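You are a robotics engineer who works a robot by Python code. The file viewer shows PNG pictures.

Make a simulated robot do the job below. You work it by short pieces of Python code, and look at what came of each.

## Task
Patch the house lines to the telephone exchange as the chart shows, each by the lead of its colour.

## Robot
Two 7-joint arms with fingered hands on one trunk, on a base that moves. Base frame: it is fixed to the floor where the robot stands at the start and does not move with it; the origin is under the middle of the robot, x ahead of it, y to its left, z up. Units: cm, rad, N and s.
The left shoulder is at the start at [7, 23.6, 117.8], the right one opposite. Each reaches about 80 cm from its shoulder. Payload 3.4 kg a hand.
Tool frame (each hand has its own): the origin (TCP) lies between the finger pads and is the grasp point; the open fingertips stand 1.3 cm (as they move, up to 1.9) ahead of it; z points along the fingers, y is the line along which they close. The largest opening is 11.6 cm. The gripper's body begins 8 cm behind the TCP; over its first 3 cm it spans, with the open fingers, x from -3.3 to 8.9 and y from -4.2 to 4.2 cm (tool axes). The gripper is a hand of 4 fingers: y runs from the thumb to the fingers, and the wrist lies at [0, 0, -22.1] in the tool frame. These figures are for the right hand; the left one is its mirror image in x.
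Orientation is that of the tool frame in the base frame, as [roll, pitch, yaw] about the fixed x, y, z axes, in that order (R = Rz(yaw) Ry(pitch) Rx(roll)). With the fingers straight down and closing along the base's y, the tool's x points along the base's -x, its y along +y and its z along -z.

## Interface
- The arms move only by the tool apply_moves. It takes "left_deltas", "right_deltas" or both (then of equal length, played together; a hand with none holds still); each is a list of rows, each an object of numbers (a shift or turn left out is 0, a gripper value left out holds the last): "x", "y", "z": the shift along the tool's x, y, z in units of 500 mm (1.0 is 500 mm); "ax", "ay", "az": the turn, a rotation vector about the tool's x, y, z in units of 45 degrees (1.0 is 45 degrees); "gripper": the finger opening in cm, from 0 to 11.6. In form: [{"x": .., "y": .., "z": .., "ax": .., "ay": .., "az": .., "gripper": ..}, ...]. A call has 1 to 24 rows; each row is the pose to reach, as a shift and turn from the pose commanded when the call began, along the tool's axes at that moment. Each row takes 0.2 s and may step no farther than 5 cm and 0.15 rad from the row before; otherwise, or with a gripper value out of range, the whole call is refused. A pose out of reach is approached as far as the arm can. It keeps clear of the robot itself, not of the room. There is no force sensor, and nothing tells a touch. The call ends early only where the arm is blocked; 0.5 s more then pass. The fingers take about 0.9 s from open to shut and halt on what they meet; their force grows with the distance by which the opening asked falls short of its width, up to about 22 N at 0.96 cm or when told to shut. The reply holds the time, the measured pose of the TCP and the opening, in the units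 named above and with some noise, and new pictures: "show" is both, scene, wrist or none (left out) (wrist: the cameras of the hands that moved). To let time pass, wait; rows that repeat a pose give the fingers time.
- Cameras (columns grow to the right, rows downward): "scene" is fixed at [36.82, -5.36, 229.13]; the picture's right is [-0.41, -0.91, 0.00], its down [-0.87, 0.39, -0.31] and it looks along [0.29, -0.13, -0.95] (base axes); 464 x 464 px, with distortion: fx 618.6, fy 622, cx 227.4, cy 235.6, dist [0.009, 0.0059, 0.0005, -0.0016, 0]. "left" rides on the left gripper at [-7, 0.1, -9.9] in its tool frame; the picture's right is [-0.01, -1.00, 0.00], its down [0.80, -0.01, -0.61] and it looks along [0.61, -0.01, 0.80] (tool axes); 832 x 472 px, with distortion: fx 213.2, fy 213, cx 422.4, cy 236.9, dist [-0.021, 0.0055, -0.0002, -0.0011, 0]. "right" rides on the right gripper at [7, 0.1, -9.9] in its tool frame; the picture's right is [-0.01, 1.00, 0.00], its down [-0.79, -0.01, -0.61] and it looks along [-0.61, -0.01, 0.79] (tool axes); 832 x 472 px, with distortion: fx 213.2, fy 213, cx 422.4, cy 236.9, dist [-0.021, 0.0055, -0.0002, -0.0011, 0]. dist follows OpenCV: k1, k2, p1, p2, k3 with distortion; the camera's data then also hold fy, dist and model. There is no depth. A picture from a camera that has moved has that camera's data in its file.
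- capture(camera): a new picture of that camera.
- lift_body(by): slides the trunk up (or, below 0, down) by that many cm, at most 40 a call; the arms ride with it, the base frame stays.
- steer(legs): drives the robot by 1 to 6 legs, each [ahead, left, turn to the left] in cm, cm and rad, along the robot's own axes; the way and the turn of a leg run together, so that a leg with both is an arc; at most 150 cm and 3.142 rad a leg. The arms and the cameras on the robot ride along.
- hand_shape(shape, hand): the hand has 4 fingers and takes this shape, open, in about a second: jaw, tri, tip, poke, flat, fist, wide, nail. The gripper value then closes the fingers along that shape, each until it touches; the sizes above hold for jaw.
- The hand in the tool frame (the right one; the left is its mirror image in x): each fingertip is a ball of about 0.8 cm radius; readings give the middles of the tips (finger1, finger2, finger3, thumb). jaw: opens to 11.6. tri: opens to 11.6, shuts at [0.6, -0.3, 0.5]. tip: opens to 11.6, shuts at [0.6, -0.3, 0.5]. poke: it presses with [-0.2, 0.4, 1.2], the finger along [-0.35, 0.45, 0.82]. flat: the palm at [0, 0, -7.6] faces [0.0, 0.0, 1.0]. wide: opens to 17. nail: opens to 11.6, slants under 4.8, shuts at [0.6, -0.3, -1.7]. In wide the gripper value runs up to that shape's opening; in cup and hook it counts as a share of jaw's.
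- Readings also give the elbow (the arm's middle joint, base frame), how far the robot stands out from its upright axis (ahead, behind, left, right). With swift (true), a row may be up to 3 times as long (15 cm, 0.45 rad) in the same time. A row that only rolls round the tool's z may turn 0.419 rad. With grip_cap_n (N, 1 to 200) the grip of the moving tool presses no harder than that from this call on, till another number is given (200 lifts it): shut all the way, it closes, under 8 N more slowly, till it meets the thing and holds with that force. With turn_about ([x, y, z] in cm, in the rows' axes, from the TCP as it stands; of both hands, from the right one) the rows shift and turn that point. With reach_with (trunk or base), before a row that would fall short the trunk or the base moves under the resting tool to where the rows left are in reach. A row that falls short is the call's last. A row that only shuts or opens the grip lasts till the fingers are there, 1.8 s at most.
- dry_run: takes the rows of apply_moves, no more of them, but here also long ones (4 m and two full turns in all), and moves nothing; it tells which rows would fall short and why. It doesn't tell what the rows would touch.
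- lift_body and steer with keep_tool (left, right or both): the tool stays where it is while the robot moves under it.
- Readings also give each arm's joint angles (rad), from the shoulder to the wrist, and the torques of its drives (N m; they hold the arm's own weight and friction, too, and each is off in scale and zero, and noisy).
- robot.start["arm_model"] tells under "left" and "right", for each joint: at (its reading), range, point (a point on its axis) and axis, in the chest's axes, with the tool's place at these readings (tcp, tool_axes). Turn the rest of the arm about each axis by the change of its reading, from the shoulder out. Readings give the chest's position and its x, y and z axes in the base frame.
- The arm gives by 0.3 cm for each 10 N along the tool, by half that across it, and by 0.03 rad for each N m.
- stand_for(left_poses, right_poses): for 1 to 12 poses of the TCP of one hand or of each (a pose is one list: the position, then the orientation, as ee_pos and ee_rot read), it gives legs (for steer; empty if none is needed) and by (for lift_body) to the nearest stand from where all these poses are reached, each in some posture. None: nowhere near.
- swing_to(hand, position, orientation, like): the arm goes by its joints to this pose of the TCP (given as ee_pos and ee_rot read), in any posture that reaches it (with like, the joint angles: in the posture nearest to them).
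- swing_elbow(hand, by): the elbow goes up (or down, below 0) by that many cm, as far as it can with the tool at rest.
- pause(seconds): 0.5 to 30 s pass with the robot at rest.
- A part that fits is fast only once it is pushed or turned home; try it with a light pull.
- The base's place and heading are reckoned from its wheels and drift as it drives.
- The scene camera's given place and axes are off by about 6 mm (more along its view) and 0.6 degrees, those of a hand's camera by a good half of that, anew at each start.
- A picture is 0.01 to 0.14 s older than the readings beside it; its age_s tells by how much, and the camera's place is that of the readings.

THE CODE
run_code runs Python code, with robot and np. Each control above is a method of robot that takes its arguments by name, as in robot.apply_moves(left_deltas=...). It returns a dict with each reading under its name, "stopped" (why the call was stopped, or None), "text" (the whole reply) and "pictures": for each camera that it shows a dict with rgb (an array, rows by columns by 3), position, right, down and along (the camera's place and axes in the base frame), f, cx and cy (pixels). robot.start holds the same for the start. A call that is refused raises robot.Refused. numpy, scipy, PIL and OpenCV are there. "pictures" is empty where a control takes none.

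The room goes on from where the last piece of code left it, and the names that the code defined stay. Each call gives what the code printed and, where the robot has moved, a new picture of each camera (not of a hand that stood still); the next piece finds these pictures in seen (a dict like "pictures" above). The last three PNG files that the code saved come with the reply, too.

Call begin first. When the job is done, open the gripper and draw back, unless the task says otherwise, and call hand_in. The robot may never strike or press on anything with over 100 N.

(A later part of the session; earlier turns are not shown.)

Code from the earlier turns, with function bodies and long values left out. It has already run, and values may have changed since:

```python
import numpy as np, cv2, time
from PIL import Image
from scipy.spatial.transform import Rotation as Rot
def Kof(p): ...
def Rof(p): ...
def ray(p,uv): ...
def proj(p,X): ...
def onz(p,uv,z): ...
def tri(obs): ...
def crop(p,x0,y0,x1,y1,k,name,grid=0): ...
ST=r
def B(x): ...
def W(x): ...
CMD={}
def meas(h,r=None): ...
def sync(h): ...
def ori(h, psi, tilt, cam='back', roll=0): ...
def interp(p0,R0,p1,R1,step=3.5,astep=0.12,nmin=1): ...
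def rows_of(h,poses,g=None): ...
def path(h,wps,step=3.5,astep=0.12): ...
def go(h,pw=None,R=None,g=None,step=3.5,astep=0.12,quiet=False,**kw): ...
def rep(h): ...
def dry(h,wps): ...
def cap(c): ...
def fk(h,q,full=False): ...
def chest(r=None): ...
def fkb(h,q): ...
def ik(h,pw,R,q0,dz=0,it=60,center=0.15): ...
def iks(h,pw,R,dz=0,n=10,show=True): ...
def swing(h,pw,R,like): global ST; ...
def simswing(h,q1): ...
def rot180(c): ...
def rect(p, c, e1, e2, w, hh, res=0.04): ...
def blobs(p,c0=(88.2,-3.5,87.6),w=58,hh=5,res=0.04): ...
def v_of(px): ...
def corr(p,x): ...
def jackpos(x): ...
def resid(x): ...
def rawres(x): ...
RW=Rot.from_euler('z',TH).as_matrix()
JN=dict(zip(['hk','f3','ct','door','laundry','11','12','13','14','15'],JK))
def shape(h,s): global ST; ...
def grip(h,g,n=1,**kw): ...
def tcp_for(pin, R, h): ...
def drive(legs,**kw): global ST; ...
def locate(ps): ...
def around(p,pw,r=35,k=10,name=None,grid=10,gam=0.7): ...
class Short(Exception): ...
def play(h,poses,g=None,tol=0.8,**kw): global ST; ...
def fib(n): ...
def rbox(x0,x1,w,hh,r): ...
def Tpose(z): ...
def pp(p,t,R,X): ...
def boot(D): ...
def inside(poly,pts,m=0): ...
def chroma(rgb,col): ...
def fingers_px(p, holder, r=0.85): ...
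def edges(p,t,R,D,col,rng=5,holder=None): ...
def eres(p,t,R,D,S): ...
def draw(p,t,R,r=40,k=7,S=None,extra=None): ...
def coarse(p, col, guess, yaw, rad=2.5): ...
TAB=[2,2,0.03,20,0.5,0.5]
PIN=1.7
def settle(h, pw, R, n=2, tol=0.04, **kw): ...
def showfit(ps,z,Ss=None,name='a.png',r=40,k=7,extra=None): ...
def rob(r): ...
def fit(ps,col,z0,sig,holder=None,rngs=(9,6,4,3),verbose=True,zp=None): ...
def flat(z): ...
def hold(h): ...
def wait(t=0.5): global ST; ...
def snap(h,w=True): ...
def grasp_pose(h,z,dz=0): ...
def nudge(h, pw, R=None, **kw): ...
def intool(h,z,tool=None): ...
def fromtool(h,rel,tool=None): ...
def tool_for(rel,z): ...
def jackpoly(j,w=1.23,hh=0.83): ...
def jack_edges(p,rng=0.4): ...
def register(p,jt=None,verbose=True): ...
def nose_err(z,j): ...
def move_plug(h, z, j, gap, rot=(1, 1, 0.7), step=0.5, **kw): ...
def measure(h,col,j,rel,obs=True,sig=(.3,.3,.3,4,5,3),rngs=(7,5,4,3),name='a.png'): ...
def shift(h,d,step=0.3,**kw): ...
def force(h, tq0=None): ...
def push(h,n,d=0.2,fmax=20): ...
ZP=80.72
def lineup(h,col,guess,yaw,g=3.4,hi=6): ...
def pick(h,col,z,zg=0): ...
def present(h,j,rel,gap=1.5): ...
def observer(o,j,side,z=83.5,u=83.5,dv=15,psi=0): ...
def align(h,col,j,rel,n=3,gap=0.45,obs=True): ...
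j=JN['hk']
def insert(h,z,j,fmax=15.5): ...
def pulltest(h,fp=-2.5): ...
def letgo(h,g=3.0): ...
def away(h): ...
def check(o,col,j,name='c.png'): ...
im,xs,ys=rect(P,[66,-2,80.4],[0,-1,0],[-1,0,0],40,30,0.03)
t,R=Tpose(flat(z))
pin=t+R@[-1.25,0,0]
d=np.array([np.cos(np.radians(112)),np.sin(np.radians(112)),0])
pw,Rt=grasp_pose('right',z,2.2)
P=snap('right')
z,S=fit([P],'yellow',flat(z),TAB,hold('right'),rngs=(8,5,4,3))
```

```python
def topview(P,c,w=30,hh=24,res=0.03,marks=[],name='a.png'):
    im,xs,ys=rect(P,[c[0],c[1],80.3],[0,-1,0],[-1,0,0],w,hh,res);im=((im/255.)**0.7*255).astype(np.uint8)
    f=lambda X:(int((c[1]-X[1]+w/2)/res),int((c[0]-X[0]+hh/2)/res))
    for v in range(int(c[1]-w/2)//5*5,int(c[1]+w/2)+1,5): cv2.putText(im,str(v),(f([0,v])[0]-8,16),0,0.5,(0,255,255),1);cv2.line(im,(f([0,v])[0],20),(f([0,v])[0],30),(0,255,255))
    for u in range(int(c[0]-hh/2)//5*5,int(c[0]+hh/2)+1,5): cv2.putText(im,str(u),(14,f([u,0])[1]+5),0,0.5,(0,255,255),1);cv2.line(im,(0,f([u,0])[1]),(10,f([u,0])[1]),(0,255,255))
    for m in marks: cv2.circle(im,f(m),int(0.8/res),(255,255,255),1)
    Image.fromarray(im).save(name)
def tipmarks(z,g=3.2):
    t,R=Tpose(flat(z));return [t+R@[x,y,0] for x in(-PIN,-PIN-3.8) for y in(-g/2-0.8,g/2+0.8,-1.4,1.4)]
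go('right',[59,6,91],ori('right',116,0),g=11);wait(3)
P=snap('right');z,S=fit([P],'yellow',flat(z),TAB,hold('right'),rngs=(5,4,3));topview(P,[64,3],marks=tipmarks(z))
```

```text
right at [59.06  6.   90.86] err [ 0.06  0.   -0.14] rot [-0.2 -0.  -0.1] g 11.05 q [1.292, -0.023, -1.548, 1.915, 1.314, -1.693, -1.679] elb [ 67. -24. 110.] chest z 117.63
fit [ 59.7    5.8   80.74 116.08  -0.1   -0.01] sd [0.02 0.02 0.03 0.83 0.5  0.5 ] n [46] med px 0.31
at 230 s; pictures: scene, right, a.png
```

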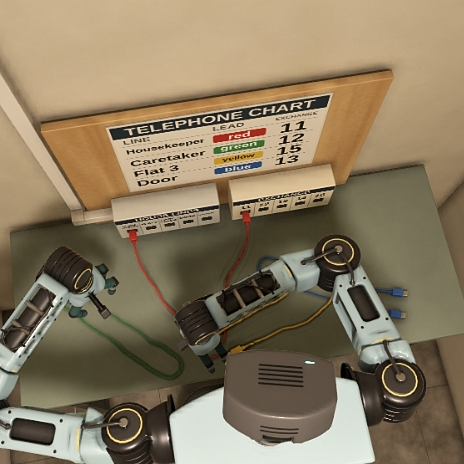

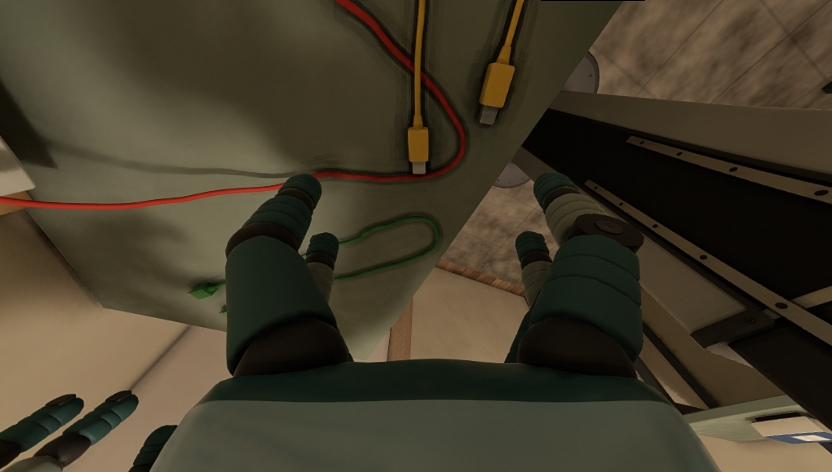

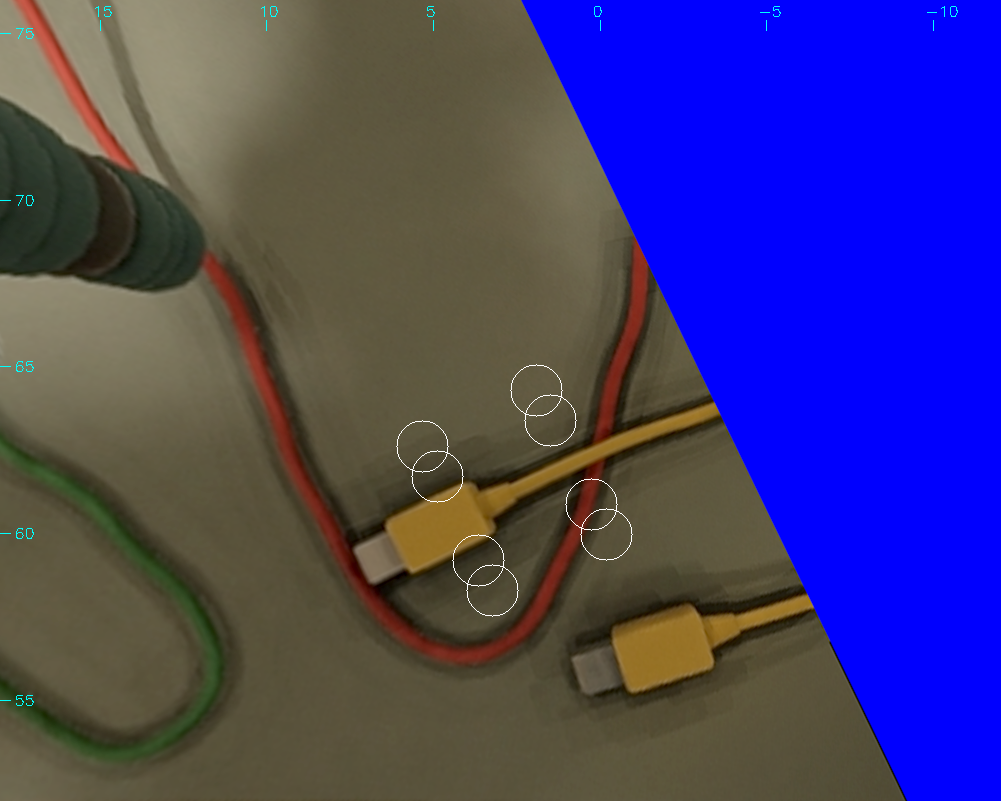

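```python
def relocate(h,z,to,yaw2,lift=1.5,g=3.0):
    t,R=Tpose(flat(z));Rt=ori(h,z[3],-12);pin=t+R@[-1.4,0,0];pin[2]=81.03
    pw=tcp_for(pin,Rt,h)
    go(h,pw+[0,0,3],Rt,step=1.5,g=g,quiet=True);go(h,pw+[0,0,0.4],step=0.7,quiet=True);nudge(h,pw,Rt)
    grip(h,2.2);grip(h,1.0,3)
    shift(h,[0,0,lift],0.5)
    z2=np.r_[to[0],to[1],ZP,yaw2,0,0];t,R=Tpose(z2);Rt=ori(h,yaw2,-12);pin=t+R@[-1.4,0,0];pin[2]=81.08;pw=tcp_for(pin,Rt,h)
    go(h,pw+[0,0,lift],Rt,step=1.0,astep=0.08,quiet=True);go(h,pw,step=0.4);print(ST[h+'_joint torques'])
    grip(h,3.6,2);wait(1.0);print(ST[h+'_fingertips'])
    shift(h,[0,0,3],1)
    pw,Rt=grasp_pose(h,z2,2.5);go(h,pw,Rt,quiet=True)
    return z2
z=relocate('right',z,[70.5,8.3],97)
P=snap('right');z,S=fit([P],'yellow',flat(z),TAB,hold('right'),rngs=(8,5,4,3));showfit([P],z,S,'b.png',r=55,k=7);topview(P,[68,3],marks=tipmarks(z))
```

```text
nudged, off by [-0.1   0.17  0.06]
grip 2.2 -> 2.1 [[1.94, 1.88, 0.33], [-1.9, 1.89, 0.52], [-1.92, -1.93, 0.4], [1.9, -1.76, 0.4]]
grip 1.0 -> 1.09 [[1.92, 1.19, 0.47], [-1.82, 1.6, 0.46], [-1.94, -1.51, 0.5], [1.92, -1.32, 0.38]]
right at [70.88  5.27 81.84] err [-0.    0.12 -0.08] rot [-0.1  0.3 -0.1] g 1.16 q [1.25, -0.148, -1.688, 1.314, 1.241, -1.635, -1.761] elb [ 65. -20. 108.] chest z 117.43
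[11.17, -1.16, 4.74, 1.21, -0.02, 0.24, -0.15]
grip 3.6 -> 3.62 [[1.94, 2.64, 0.33], [-1.97, 2.36, 0.35], [-1.88, -2.4, 0.31], [1.9, -2.58, 0.41]]
[[1.94, 2.64, 0.33], [-1.93, 2.56, 0.46], [-1.85, -2.54, 0.48], [1.9, -2.58, 0.41]]
fit [70.68  8.13 80.73 92.51 -0.1  -0.56] sd [0.01 0.03 0.03 0.44 0.5  0.41] n [59] med px 0.12
at 246 s; pictures: scene, right, b.png, a.png
```

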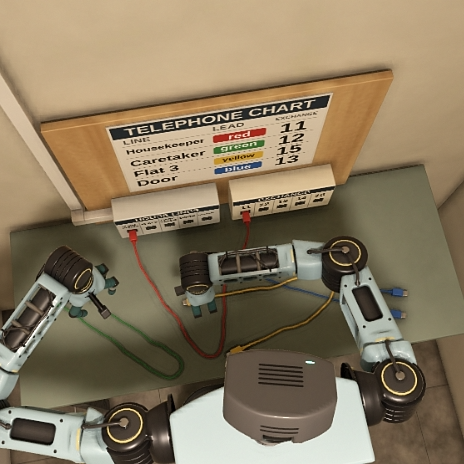

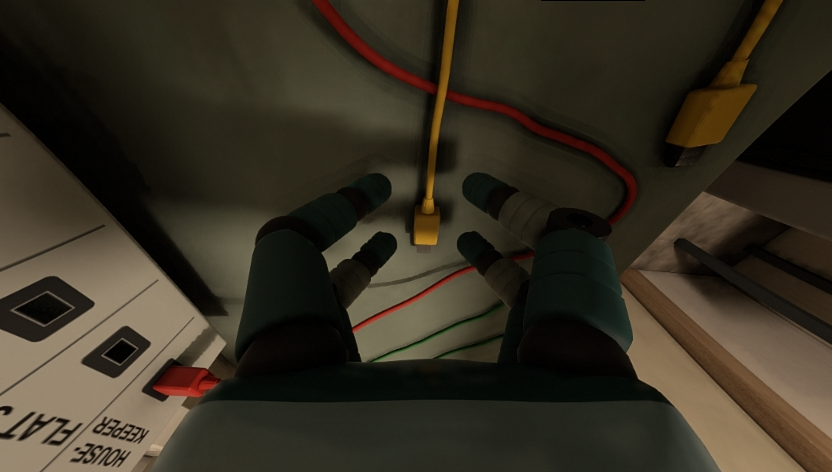

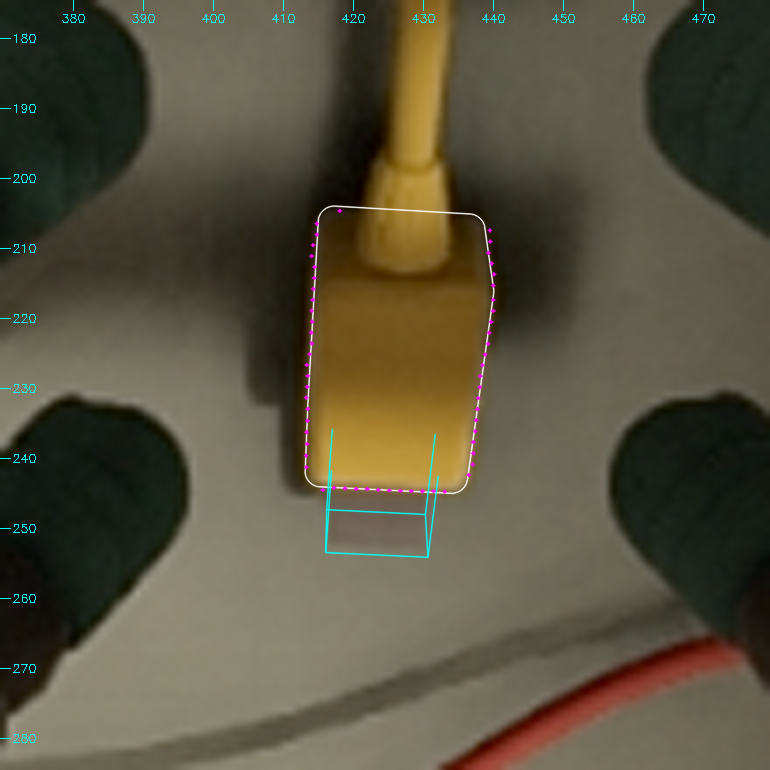

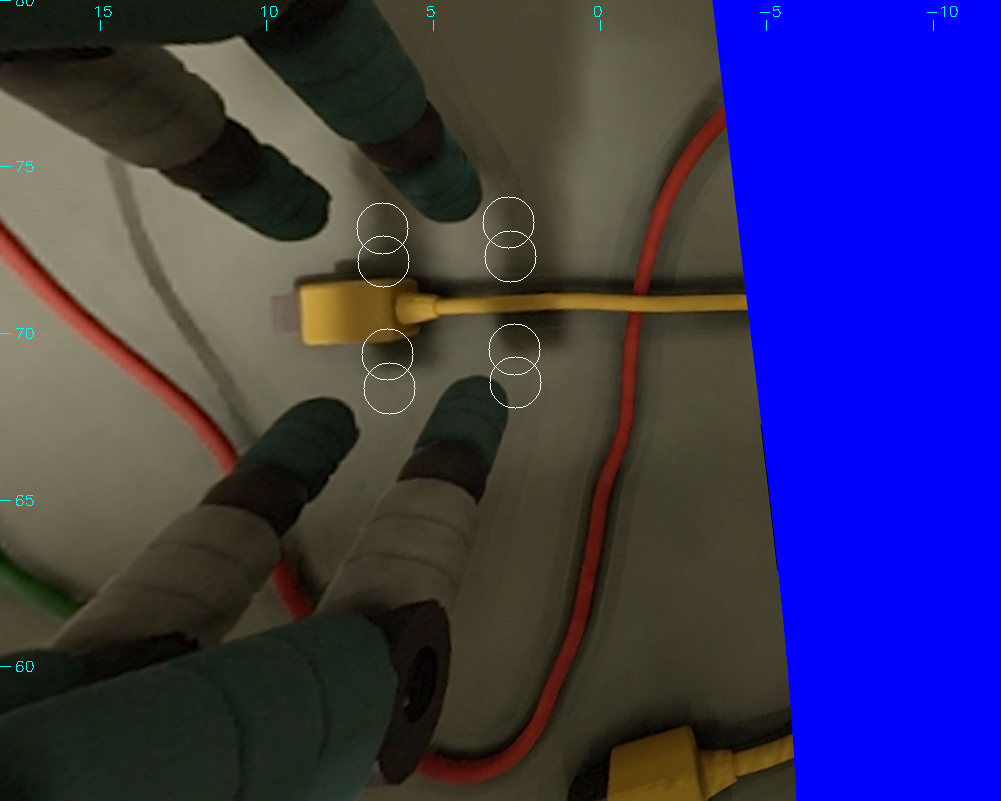

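```python
rel=pick('right','yellow',z)
```

```text
fit [70.56  8.12 80.74 92.45 -0.2  -0.06] sd [0.01 0.03 0.03 0.44 0.49 0.45] n [66] med px 0.15
nudged, off by [ 0.12 -0.01 -0.09]
tq [11.96, -1.26, 5.62, 1.42, -0.14, 0.08, -0.17]
grip 2.2 -> 2.02 [[1.9, 1.85, 0.46], [-1.9, 1.79, 0.46], [-1.9, -1.81, 0.43], [1.96, -1.86, 0.51]]
grip 0.9 -> 1.18 [[1.93, 0.79, 0.22], [-1.89, 1.43, 0.47], [-1.89, -1.46, 0.37], [1.9, -0.94, 0.31]]
fit [70.73  8.09 80.72 92.31 -0.07  0.01] sd [0.02 0.03 0.03 0.62 0.5  0.49] n [35] med px 0.09
[-3.575 -0.08   0.619]
[[1.87, 1.19, 0.45], [-1.88, 1.49, 0.59], [-1.97, -1.49, 0.55], [1.85, -1.26, 0.32]]
fit [70.57  8.17 83.86 93.83  0.94  0.69] sd [0.02 0.05 0.04 0.75 2.54 1.36] n [39] med px 0.14
[-3.586 -0.1    0.683]
at 253 s; pictures: scene, right, b.png
```

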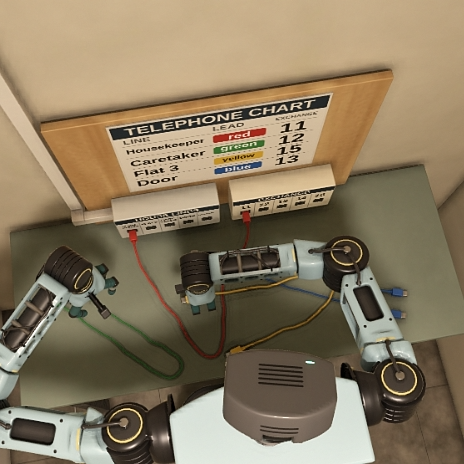

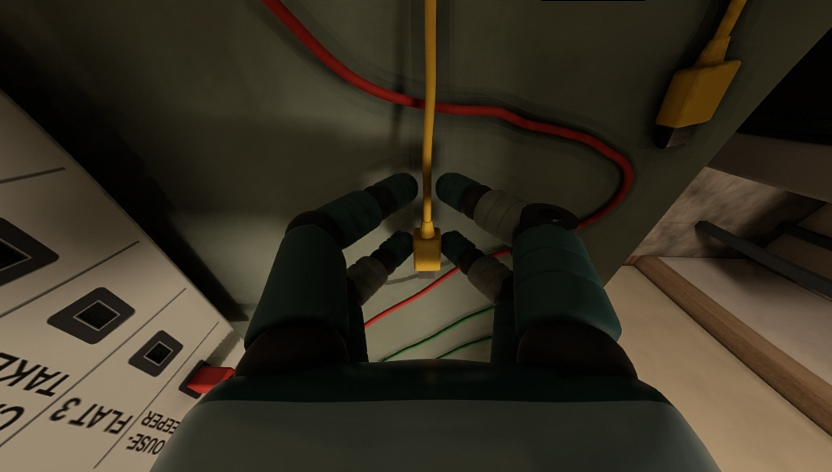

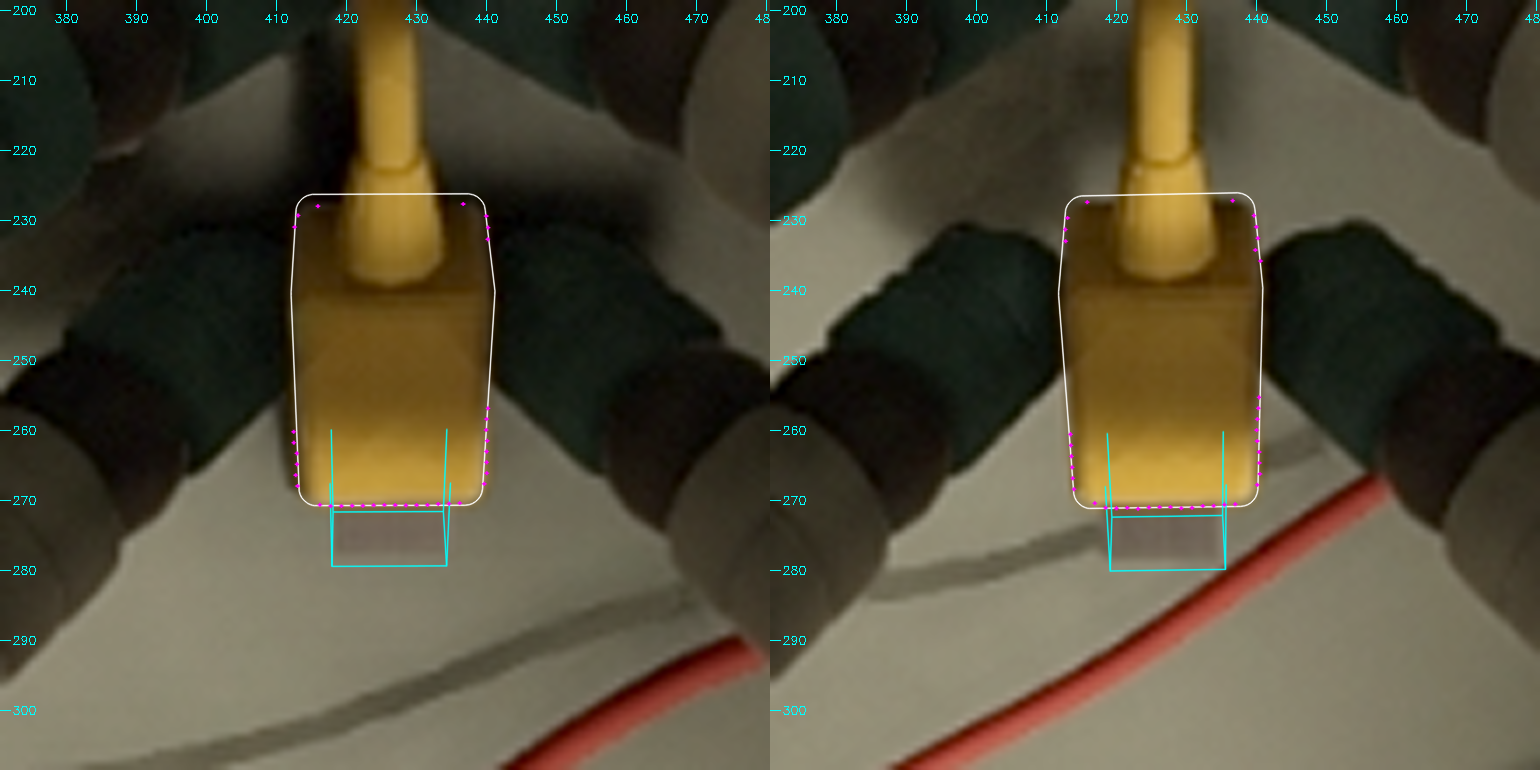

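```python
j=JN['15']
go('right',[71,0,94],step=2,quiet=True)
go('right',[76,-14,97],ori('right',40,0),step=2,astep=0.08,quiet=True)
Image.fromarray(cv2.resize(cap('scene')['rgb'],None,fx=2,fy=2,interpolation=cv2.INTER_CUBIC)).save('a.png')
present('right',j,rel)
```

```text
right at [ 82.54 -27.87  88.11] err [ 0.08 -0.01 -0.02] rot [-0.   0.2  0.2] g 0.94 q [1.208, 0.904, -1.321, 1.686, 1.349, -1.559, -0.82] elb [ 58. -47. 111.] chest z 117.45
at 262 s; pictures: scene, right, a.png
```

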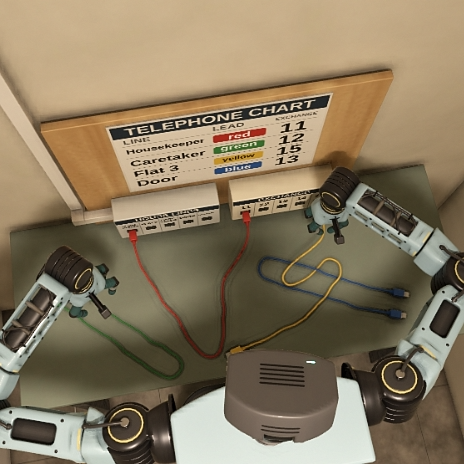

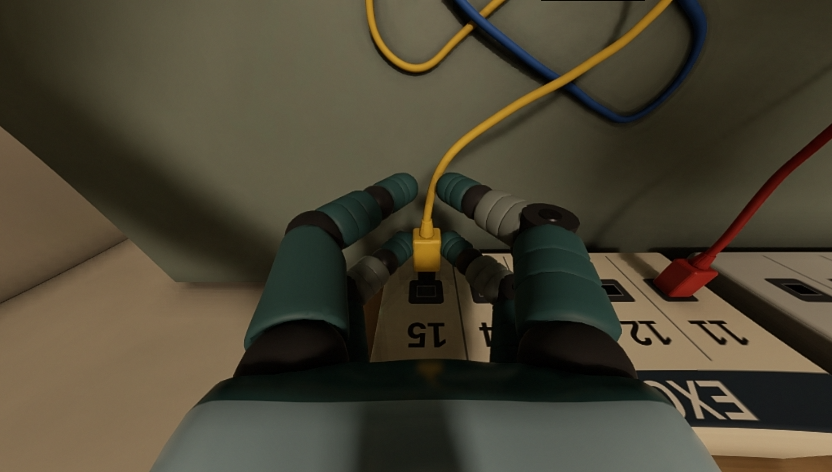

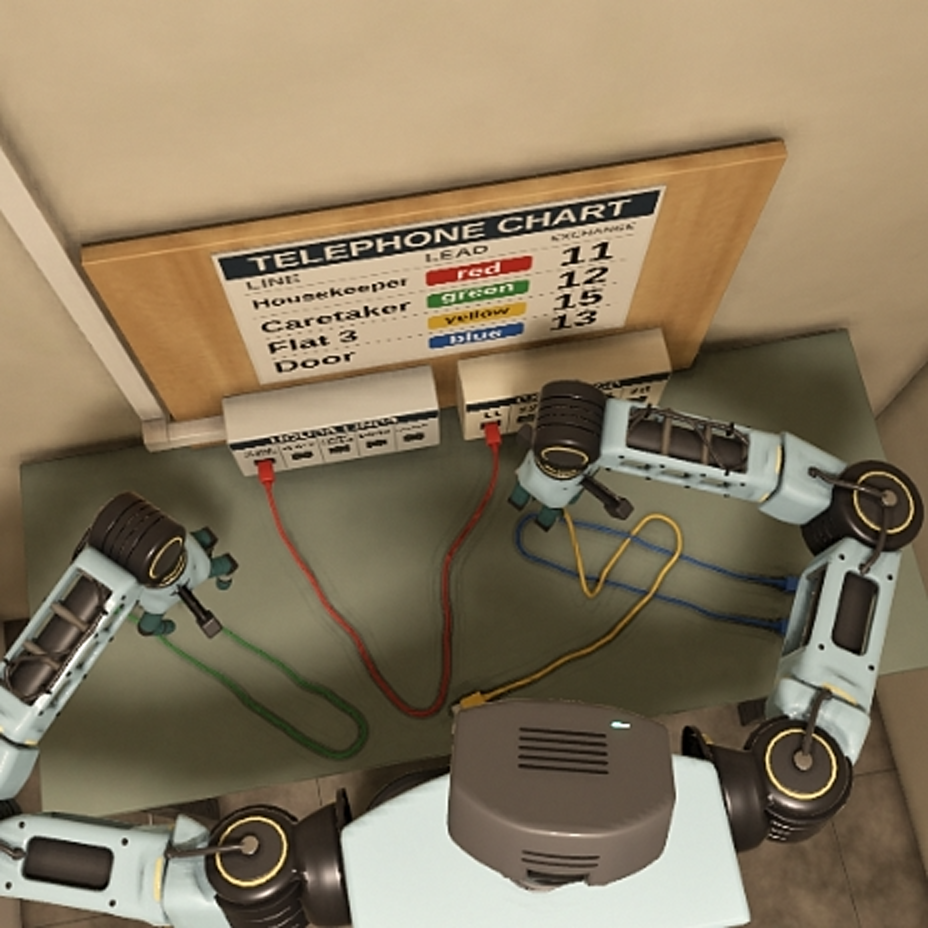

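```python
dry('left',[([74,-12.5,95],ori('left',0,0)),([78.5,-14,84.5],None)])
go('left',[74,10,97],ori('left',0,0),g=2,quiet=True);go('left',[76,-13.5,94],quiet=True);go('left',[78.5,-14,84.5],step=2)
z,rel2,ps=measure('right','yellow',j,rel,True,rngs=(8,5,4,3))
```

```text
every row is in reach
left fingertips at the last pose, as now bent (base frame): [[69.9, -36.0, 83.9], [73.6, -37.0, 84.0], [75.4, -29.6, 84.0], [71.8, -28.7, 83.9]]
left at [ 78.53 -13.97  84.34] err [ 0.03  0.03 -0.16] rot [-0.  -0.2 -0.1] g 1.93 q [1.258, -0.131, -1.525, 1.107, 1.25, -1.506, -0.33] elb [ 65.  14. 109.] chest z 117.56
reg right [-0.03 -0.12  0.05] [-0.03  0.12 -0.04] 0.46 n 41 jacks [5, 6, 8, 9] med 0.07
reg left [ 0.02 -0.02 -0.1 ] [ 0.09 -0.21  0.02] 0.09 n 99 jacks [0, 1, 2, 3, 4, 6, 7, 9] med 0.04
fit [ 86.   -28.08  87.32  -0.42  -3.32  -1.34] sd [0.02 0.02 0.02 0.81 0.67 1.31] n [33, 16] med px 0.09
NOSE-JACK [-1.55 -0.12 -0.2 ] in tool [-3.59 -0.16  0.66] tcp [ 82.41 -27.93  87.99] cmd [ 82.46 -27.86  88.13] tq [12.57, 2.44, 6.44, 0.87, -0.05, 0.01, -0.16]
at 269 s; pictures: scene, left, a.png
```

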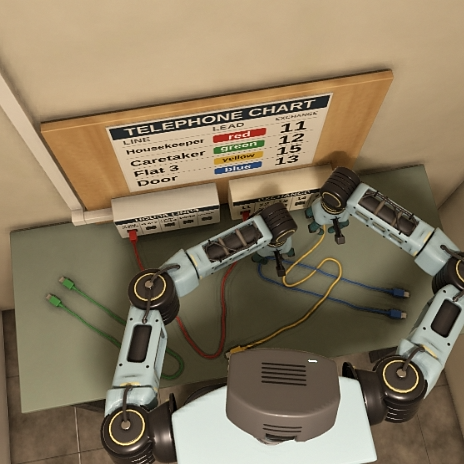

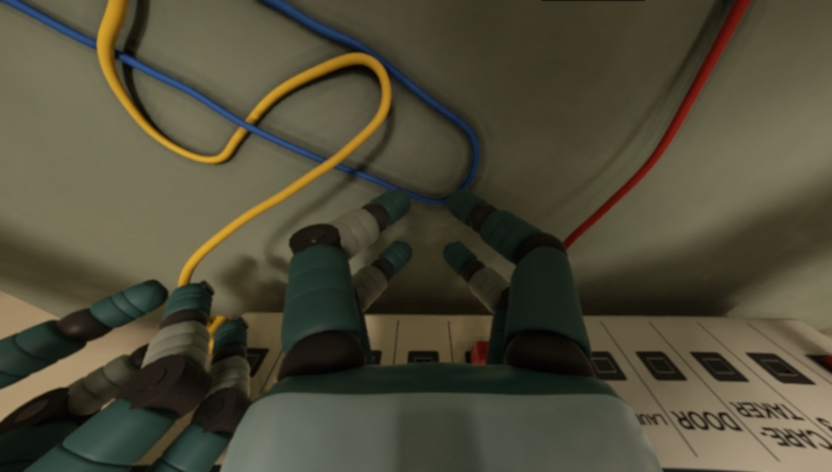

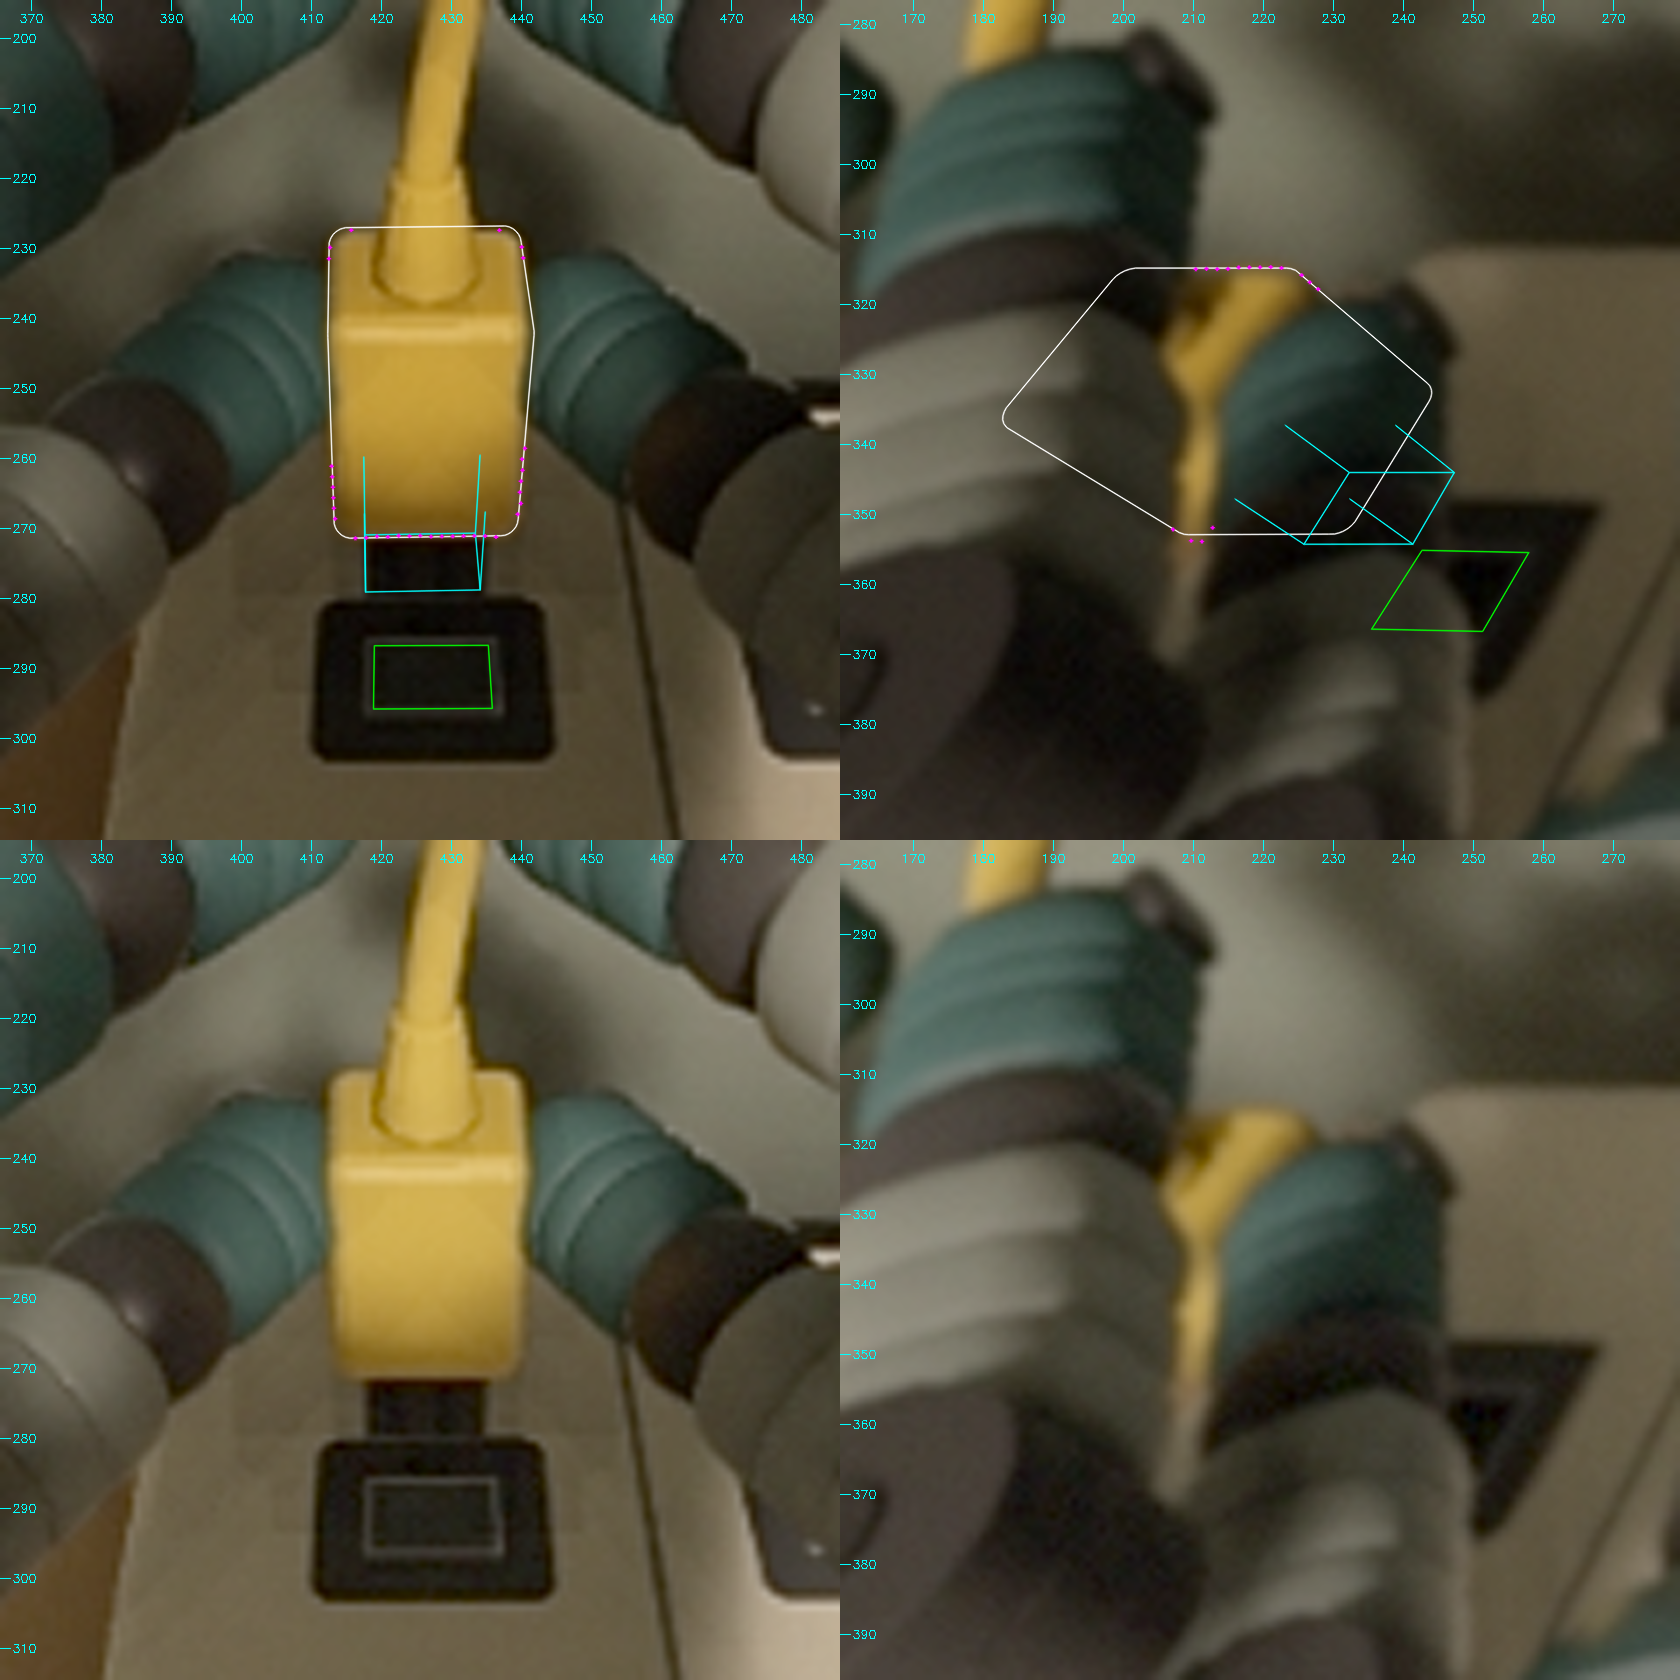

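```python
r=dry('left',[([79,-17.2,84],None),([82.5,-17.2,83.5],None)])
if 'every row' in r['text']:
    shift('right',[0,-3.8,0],1)
    go('left',[79,-17.2,84],quiet=True);go('left',[82.5,-17.2,83.5],step=1.5)
    z,rel2,ps=measure('right','yellow',j,rel,True,rngs=(8,5,4,3))
```

```text
left hand would fall short: row 2 (row 2: joint 2 at its end (1 is at the shoulder); short by 1.2 cm and 0.0 rad; the last pose is in reach with the trunk moved by -5.0 cm; with reach_with the robot looks for a place from which the rows are in reach)
left fingertips at the last pose, as now bent (base frame): [[73.5, -38.2, 83.0], [77.2, -39.2, 82.9], [78.0, -35.7, 82.9], [74.4, -34.7, 82.9]]
at 269 s; pictures: scene
```

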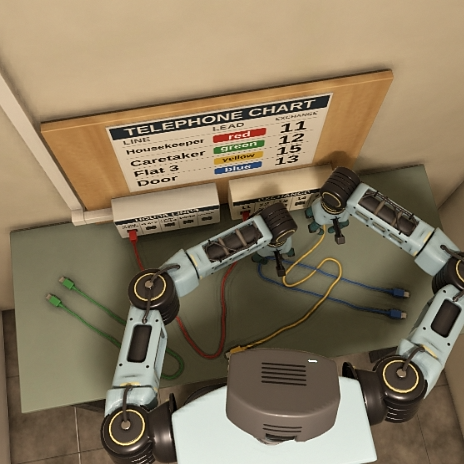

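```python
def incam(p,z):
    t,R=Tpose(z);Rc=Rof(p);return Rc.T@(B(t)-p['position']),Rc.T@RW@R
def fromcam(p,rc):
    Rc=Rof(p);t=W(p['position']+Rc@rc[0]);e=Rot.from_matrix(RW.T@Rc@rc[1]).as_euler('ZYX',degrees=True);return np.r_[t,e[0],-e[1],e[2]]
shift('right',[-6,-0.5,0],1.5)
z,rel2,ps=measure('right','yellow',j,rel,True,rngs=(8,5,4,3));rc=incam(ps[0],z);print(rc)
```

```text
reg right [-0.12 -0.07 -0.02] [ 0.07 -0.08 -0.  ] 0.35 n 35 jacks [5, 8, 9] med 0.10
reg left [ 0.03 -0.03 -0.14] [ 0.08 -0.14  0.08] 0.21 n 108 jacks [0, 1, 2, 3, 4, 6, 7, 9] med 0.04
fit [ 80.06 -28.35  87.42   0.14  -0.94  -0.09] sd [0.01 0.02 0.02 0.59 0.54 0.83] n [33, 29] med px 0.15
NOSE-JACK [-7.48 -0.39 -0.05] in tool [-3.69  0.09  0.74] tcp [ 76.37 -28.45  88.17] cmd [ 76.46 -28.36  88.13] tq [10.47, 2.71, 6.01, 1.04, 0.0, 0.02, -0.16]
(array([ 0.252,  1.817, 14.281]), array([[ 0.007,  1.   ,  0.002],
       [ 0.788, -0.006,  0.616],
       [ 0.616, -0.003, -0.788]]))
at 272 s; pictures: scene, right, a.png
```

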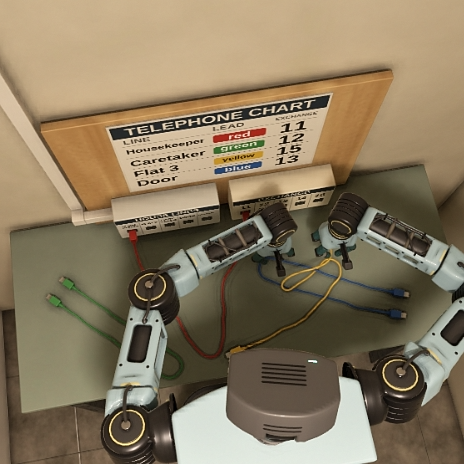

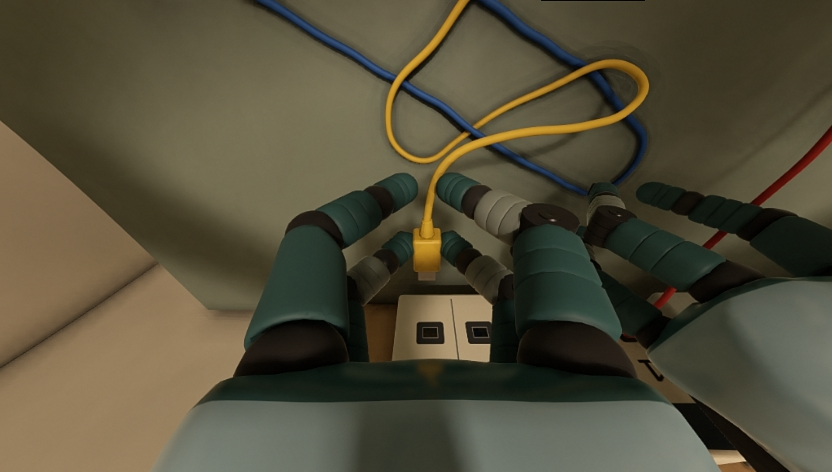

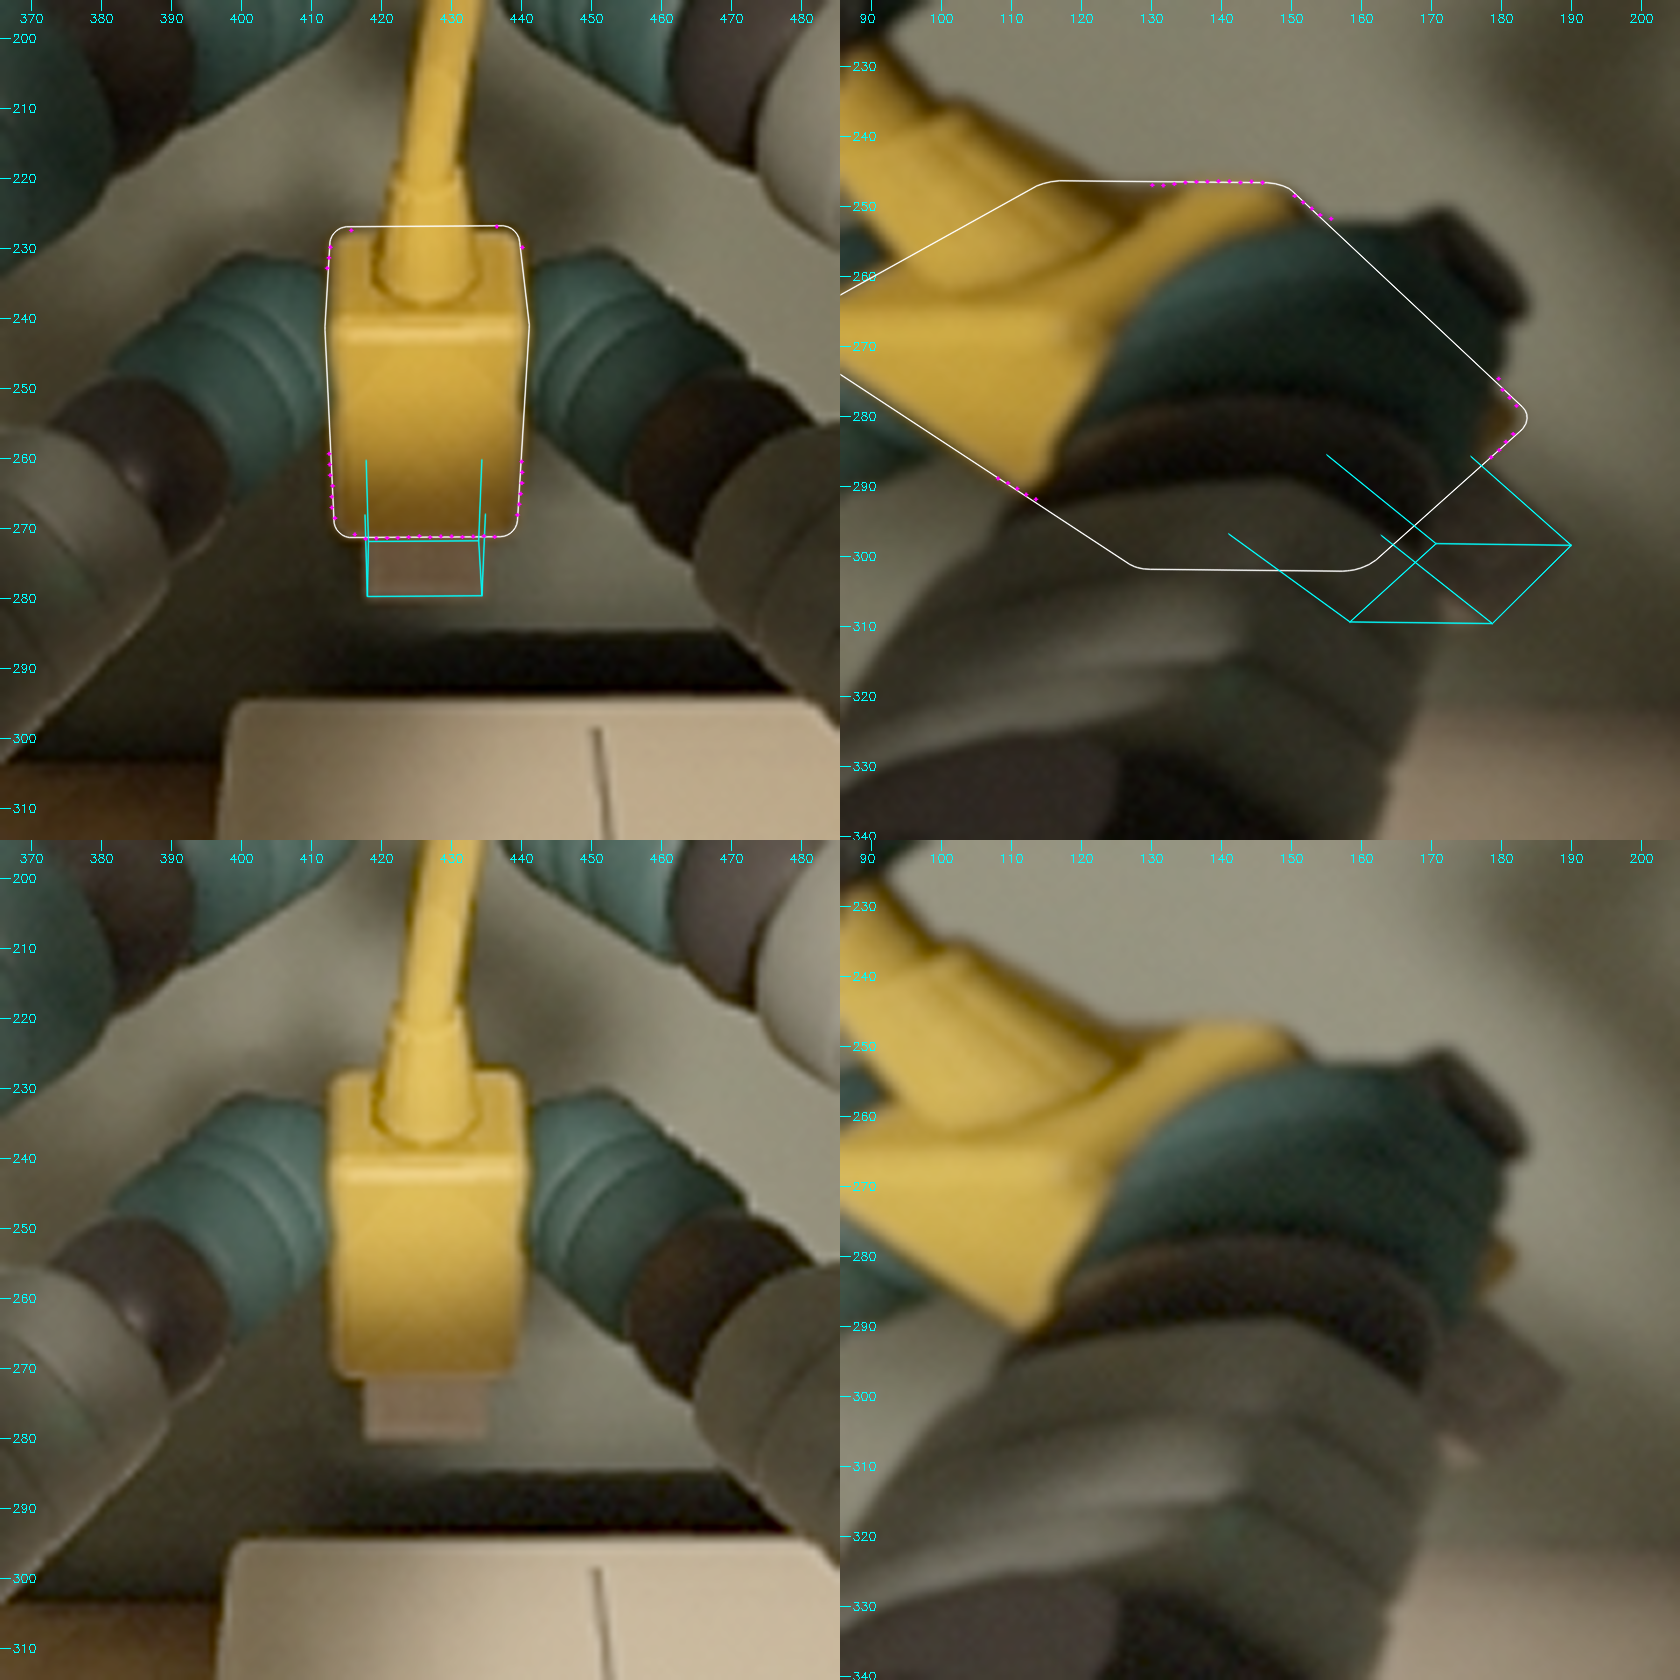

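```python
def mono(h,col,j,rc,name='a.png'):
    p=register(snap(h),j);z0=fromcam(p,rc)
    z,S=fit([p],col,z0,[.015,.1,.015,0.7,0.3,0.4],hold(h),rngs=(4,3),verbose=False)
    print('NOSE-JACK',nose_err(z,j).round(2),'ang',z[3:].round(1),'refit',(z-z0)[:3].round(2),'tcp',W(meas(h)[0]).round(2),'cmd',W(CMD[h][0]).round(2))
    t,R=Tpose(z);Image.fromarray(np.hstack([draw(p,t,R,50,8,S[0],[jackpoly(j)]),around(p,t+R@[-0.8,0,0],50,8,gam=0.55)[0]])).save(name)
    return z
def align_mono(h,col,j,rc,gap=0.45,n=5):
    z=mono(h,col,j,rc)
    for k in range(n):
        e=nose_err(z,j)
        if e[0]>-gap-0.2 and abs(e[1])<0.06 and abs(e[2])<0.06 and abs(z[3])<1.5 and abs(z[4])<1.5: break
        move_plug(h,z,j,gap if e[0]>-2.2 else 1.3,rot=(0.8,0.8,0.6),step=0.5 if e[0]>-2.2 else 1.2);z=mono(h,col,j,rc)
    return z
rc=(rc[0]*14.25/rc[0][2],rc[1])
z=align_mono('right','yellow',j,rc)
```

```text
reg right [-0.13 -0.06 -0.02] [ 0.07 -0.08 -0.  ] 0.36 n 35 jacks [5, 8, 9] med 0.10
NOSE-JACK [-7.5  -0.39 -0.03] ang [-0.  -1.  -0.1] refit [ 0. -0.  0.] tcp [ 76.37 -28.46  88.17] cmd [ 76.46 -28.36  88.13]
reg right [-0.03 -0.1  -0.  ] [0.03 0.04 0.02] 0.49 n 40 jacks [5, 6, 8, 9] med 0.05
NOSE-JACK [-1.28  0.02 -0.06] ang [ 0.1 -0.1 -0.1] refit [-0.    0.01 -0.  ] tcp [ 82.78 -27.88  87.95] cmd [ 82.65 -27.97  88.1 ]
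reg right [-0.18 -0.01 -0.11] [ 0.15  0.02 -0.02] 0.53 n 45 jacks [4, 5, 6, 9] med 0.07
NOSE-JACK [-0.42 -0.04 -0.05] ang [ 0.  -0.1 -0. ] refit [-0.    0.01 -0.  ] tcp [ 83.67 -28.01  88.  ] cmd [ 83.47 -27.98  88.14]
at 276 s; pictures: scene, right, a.png
```

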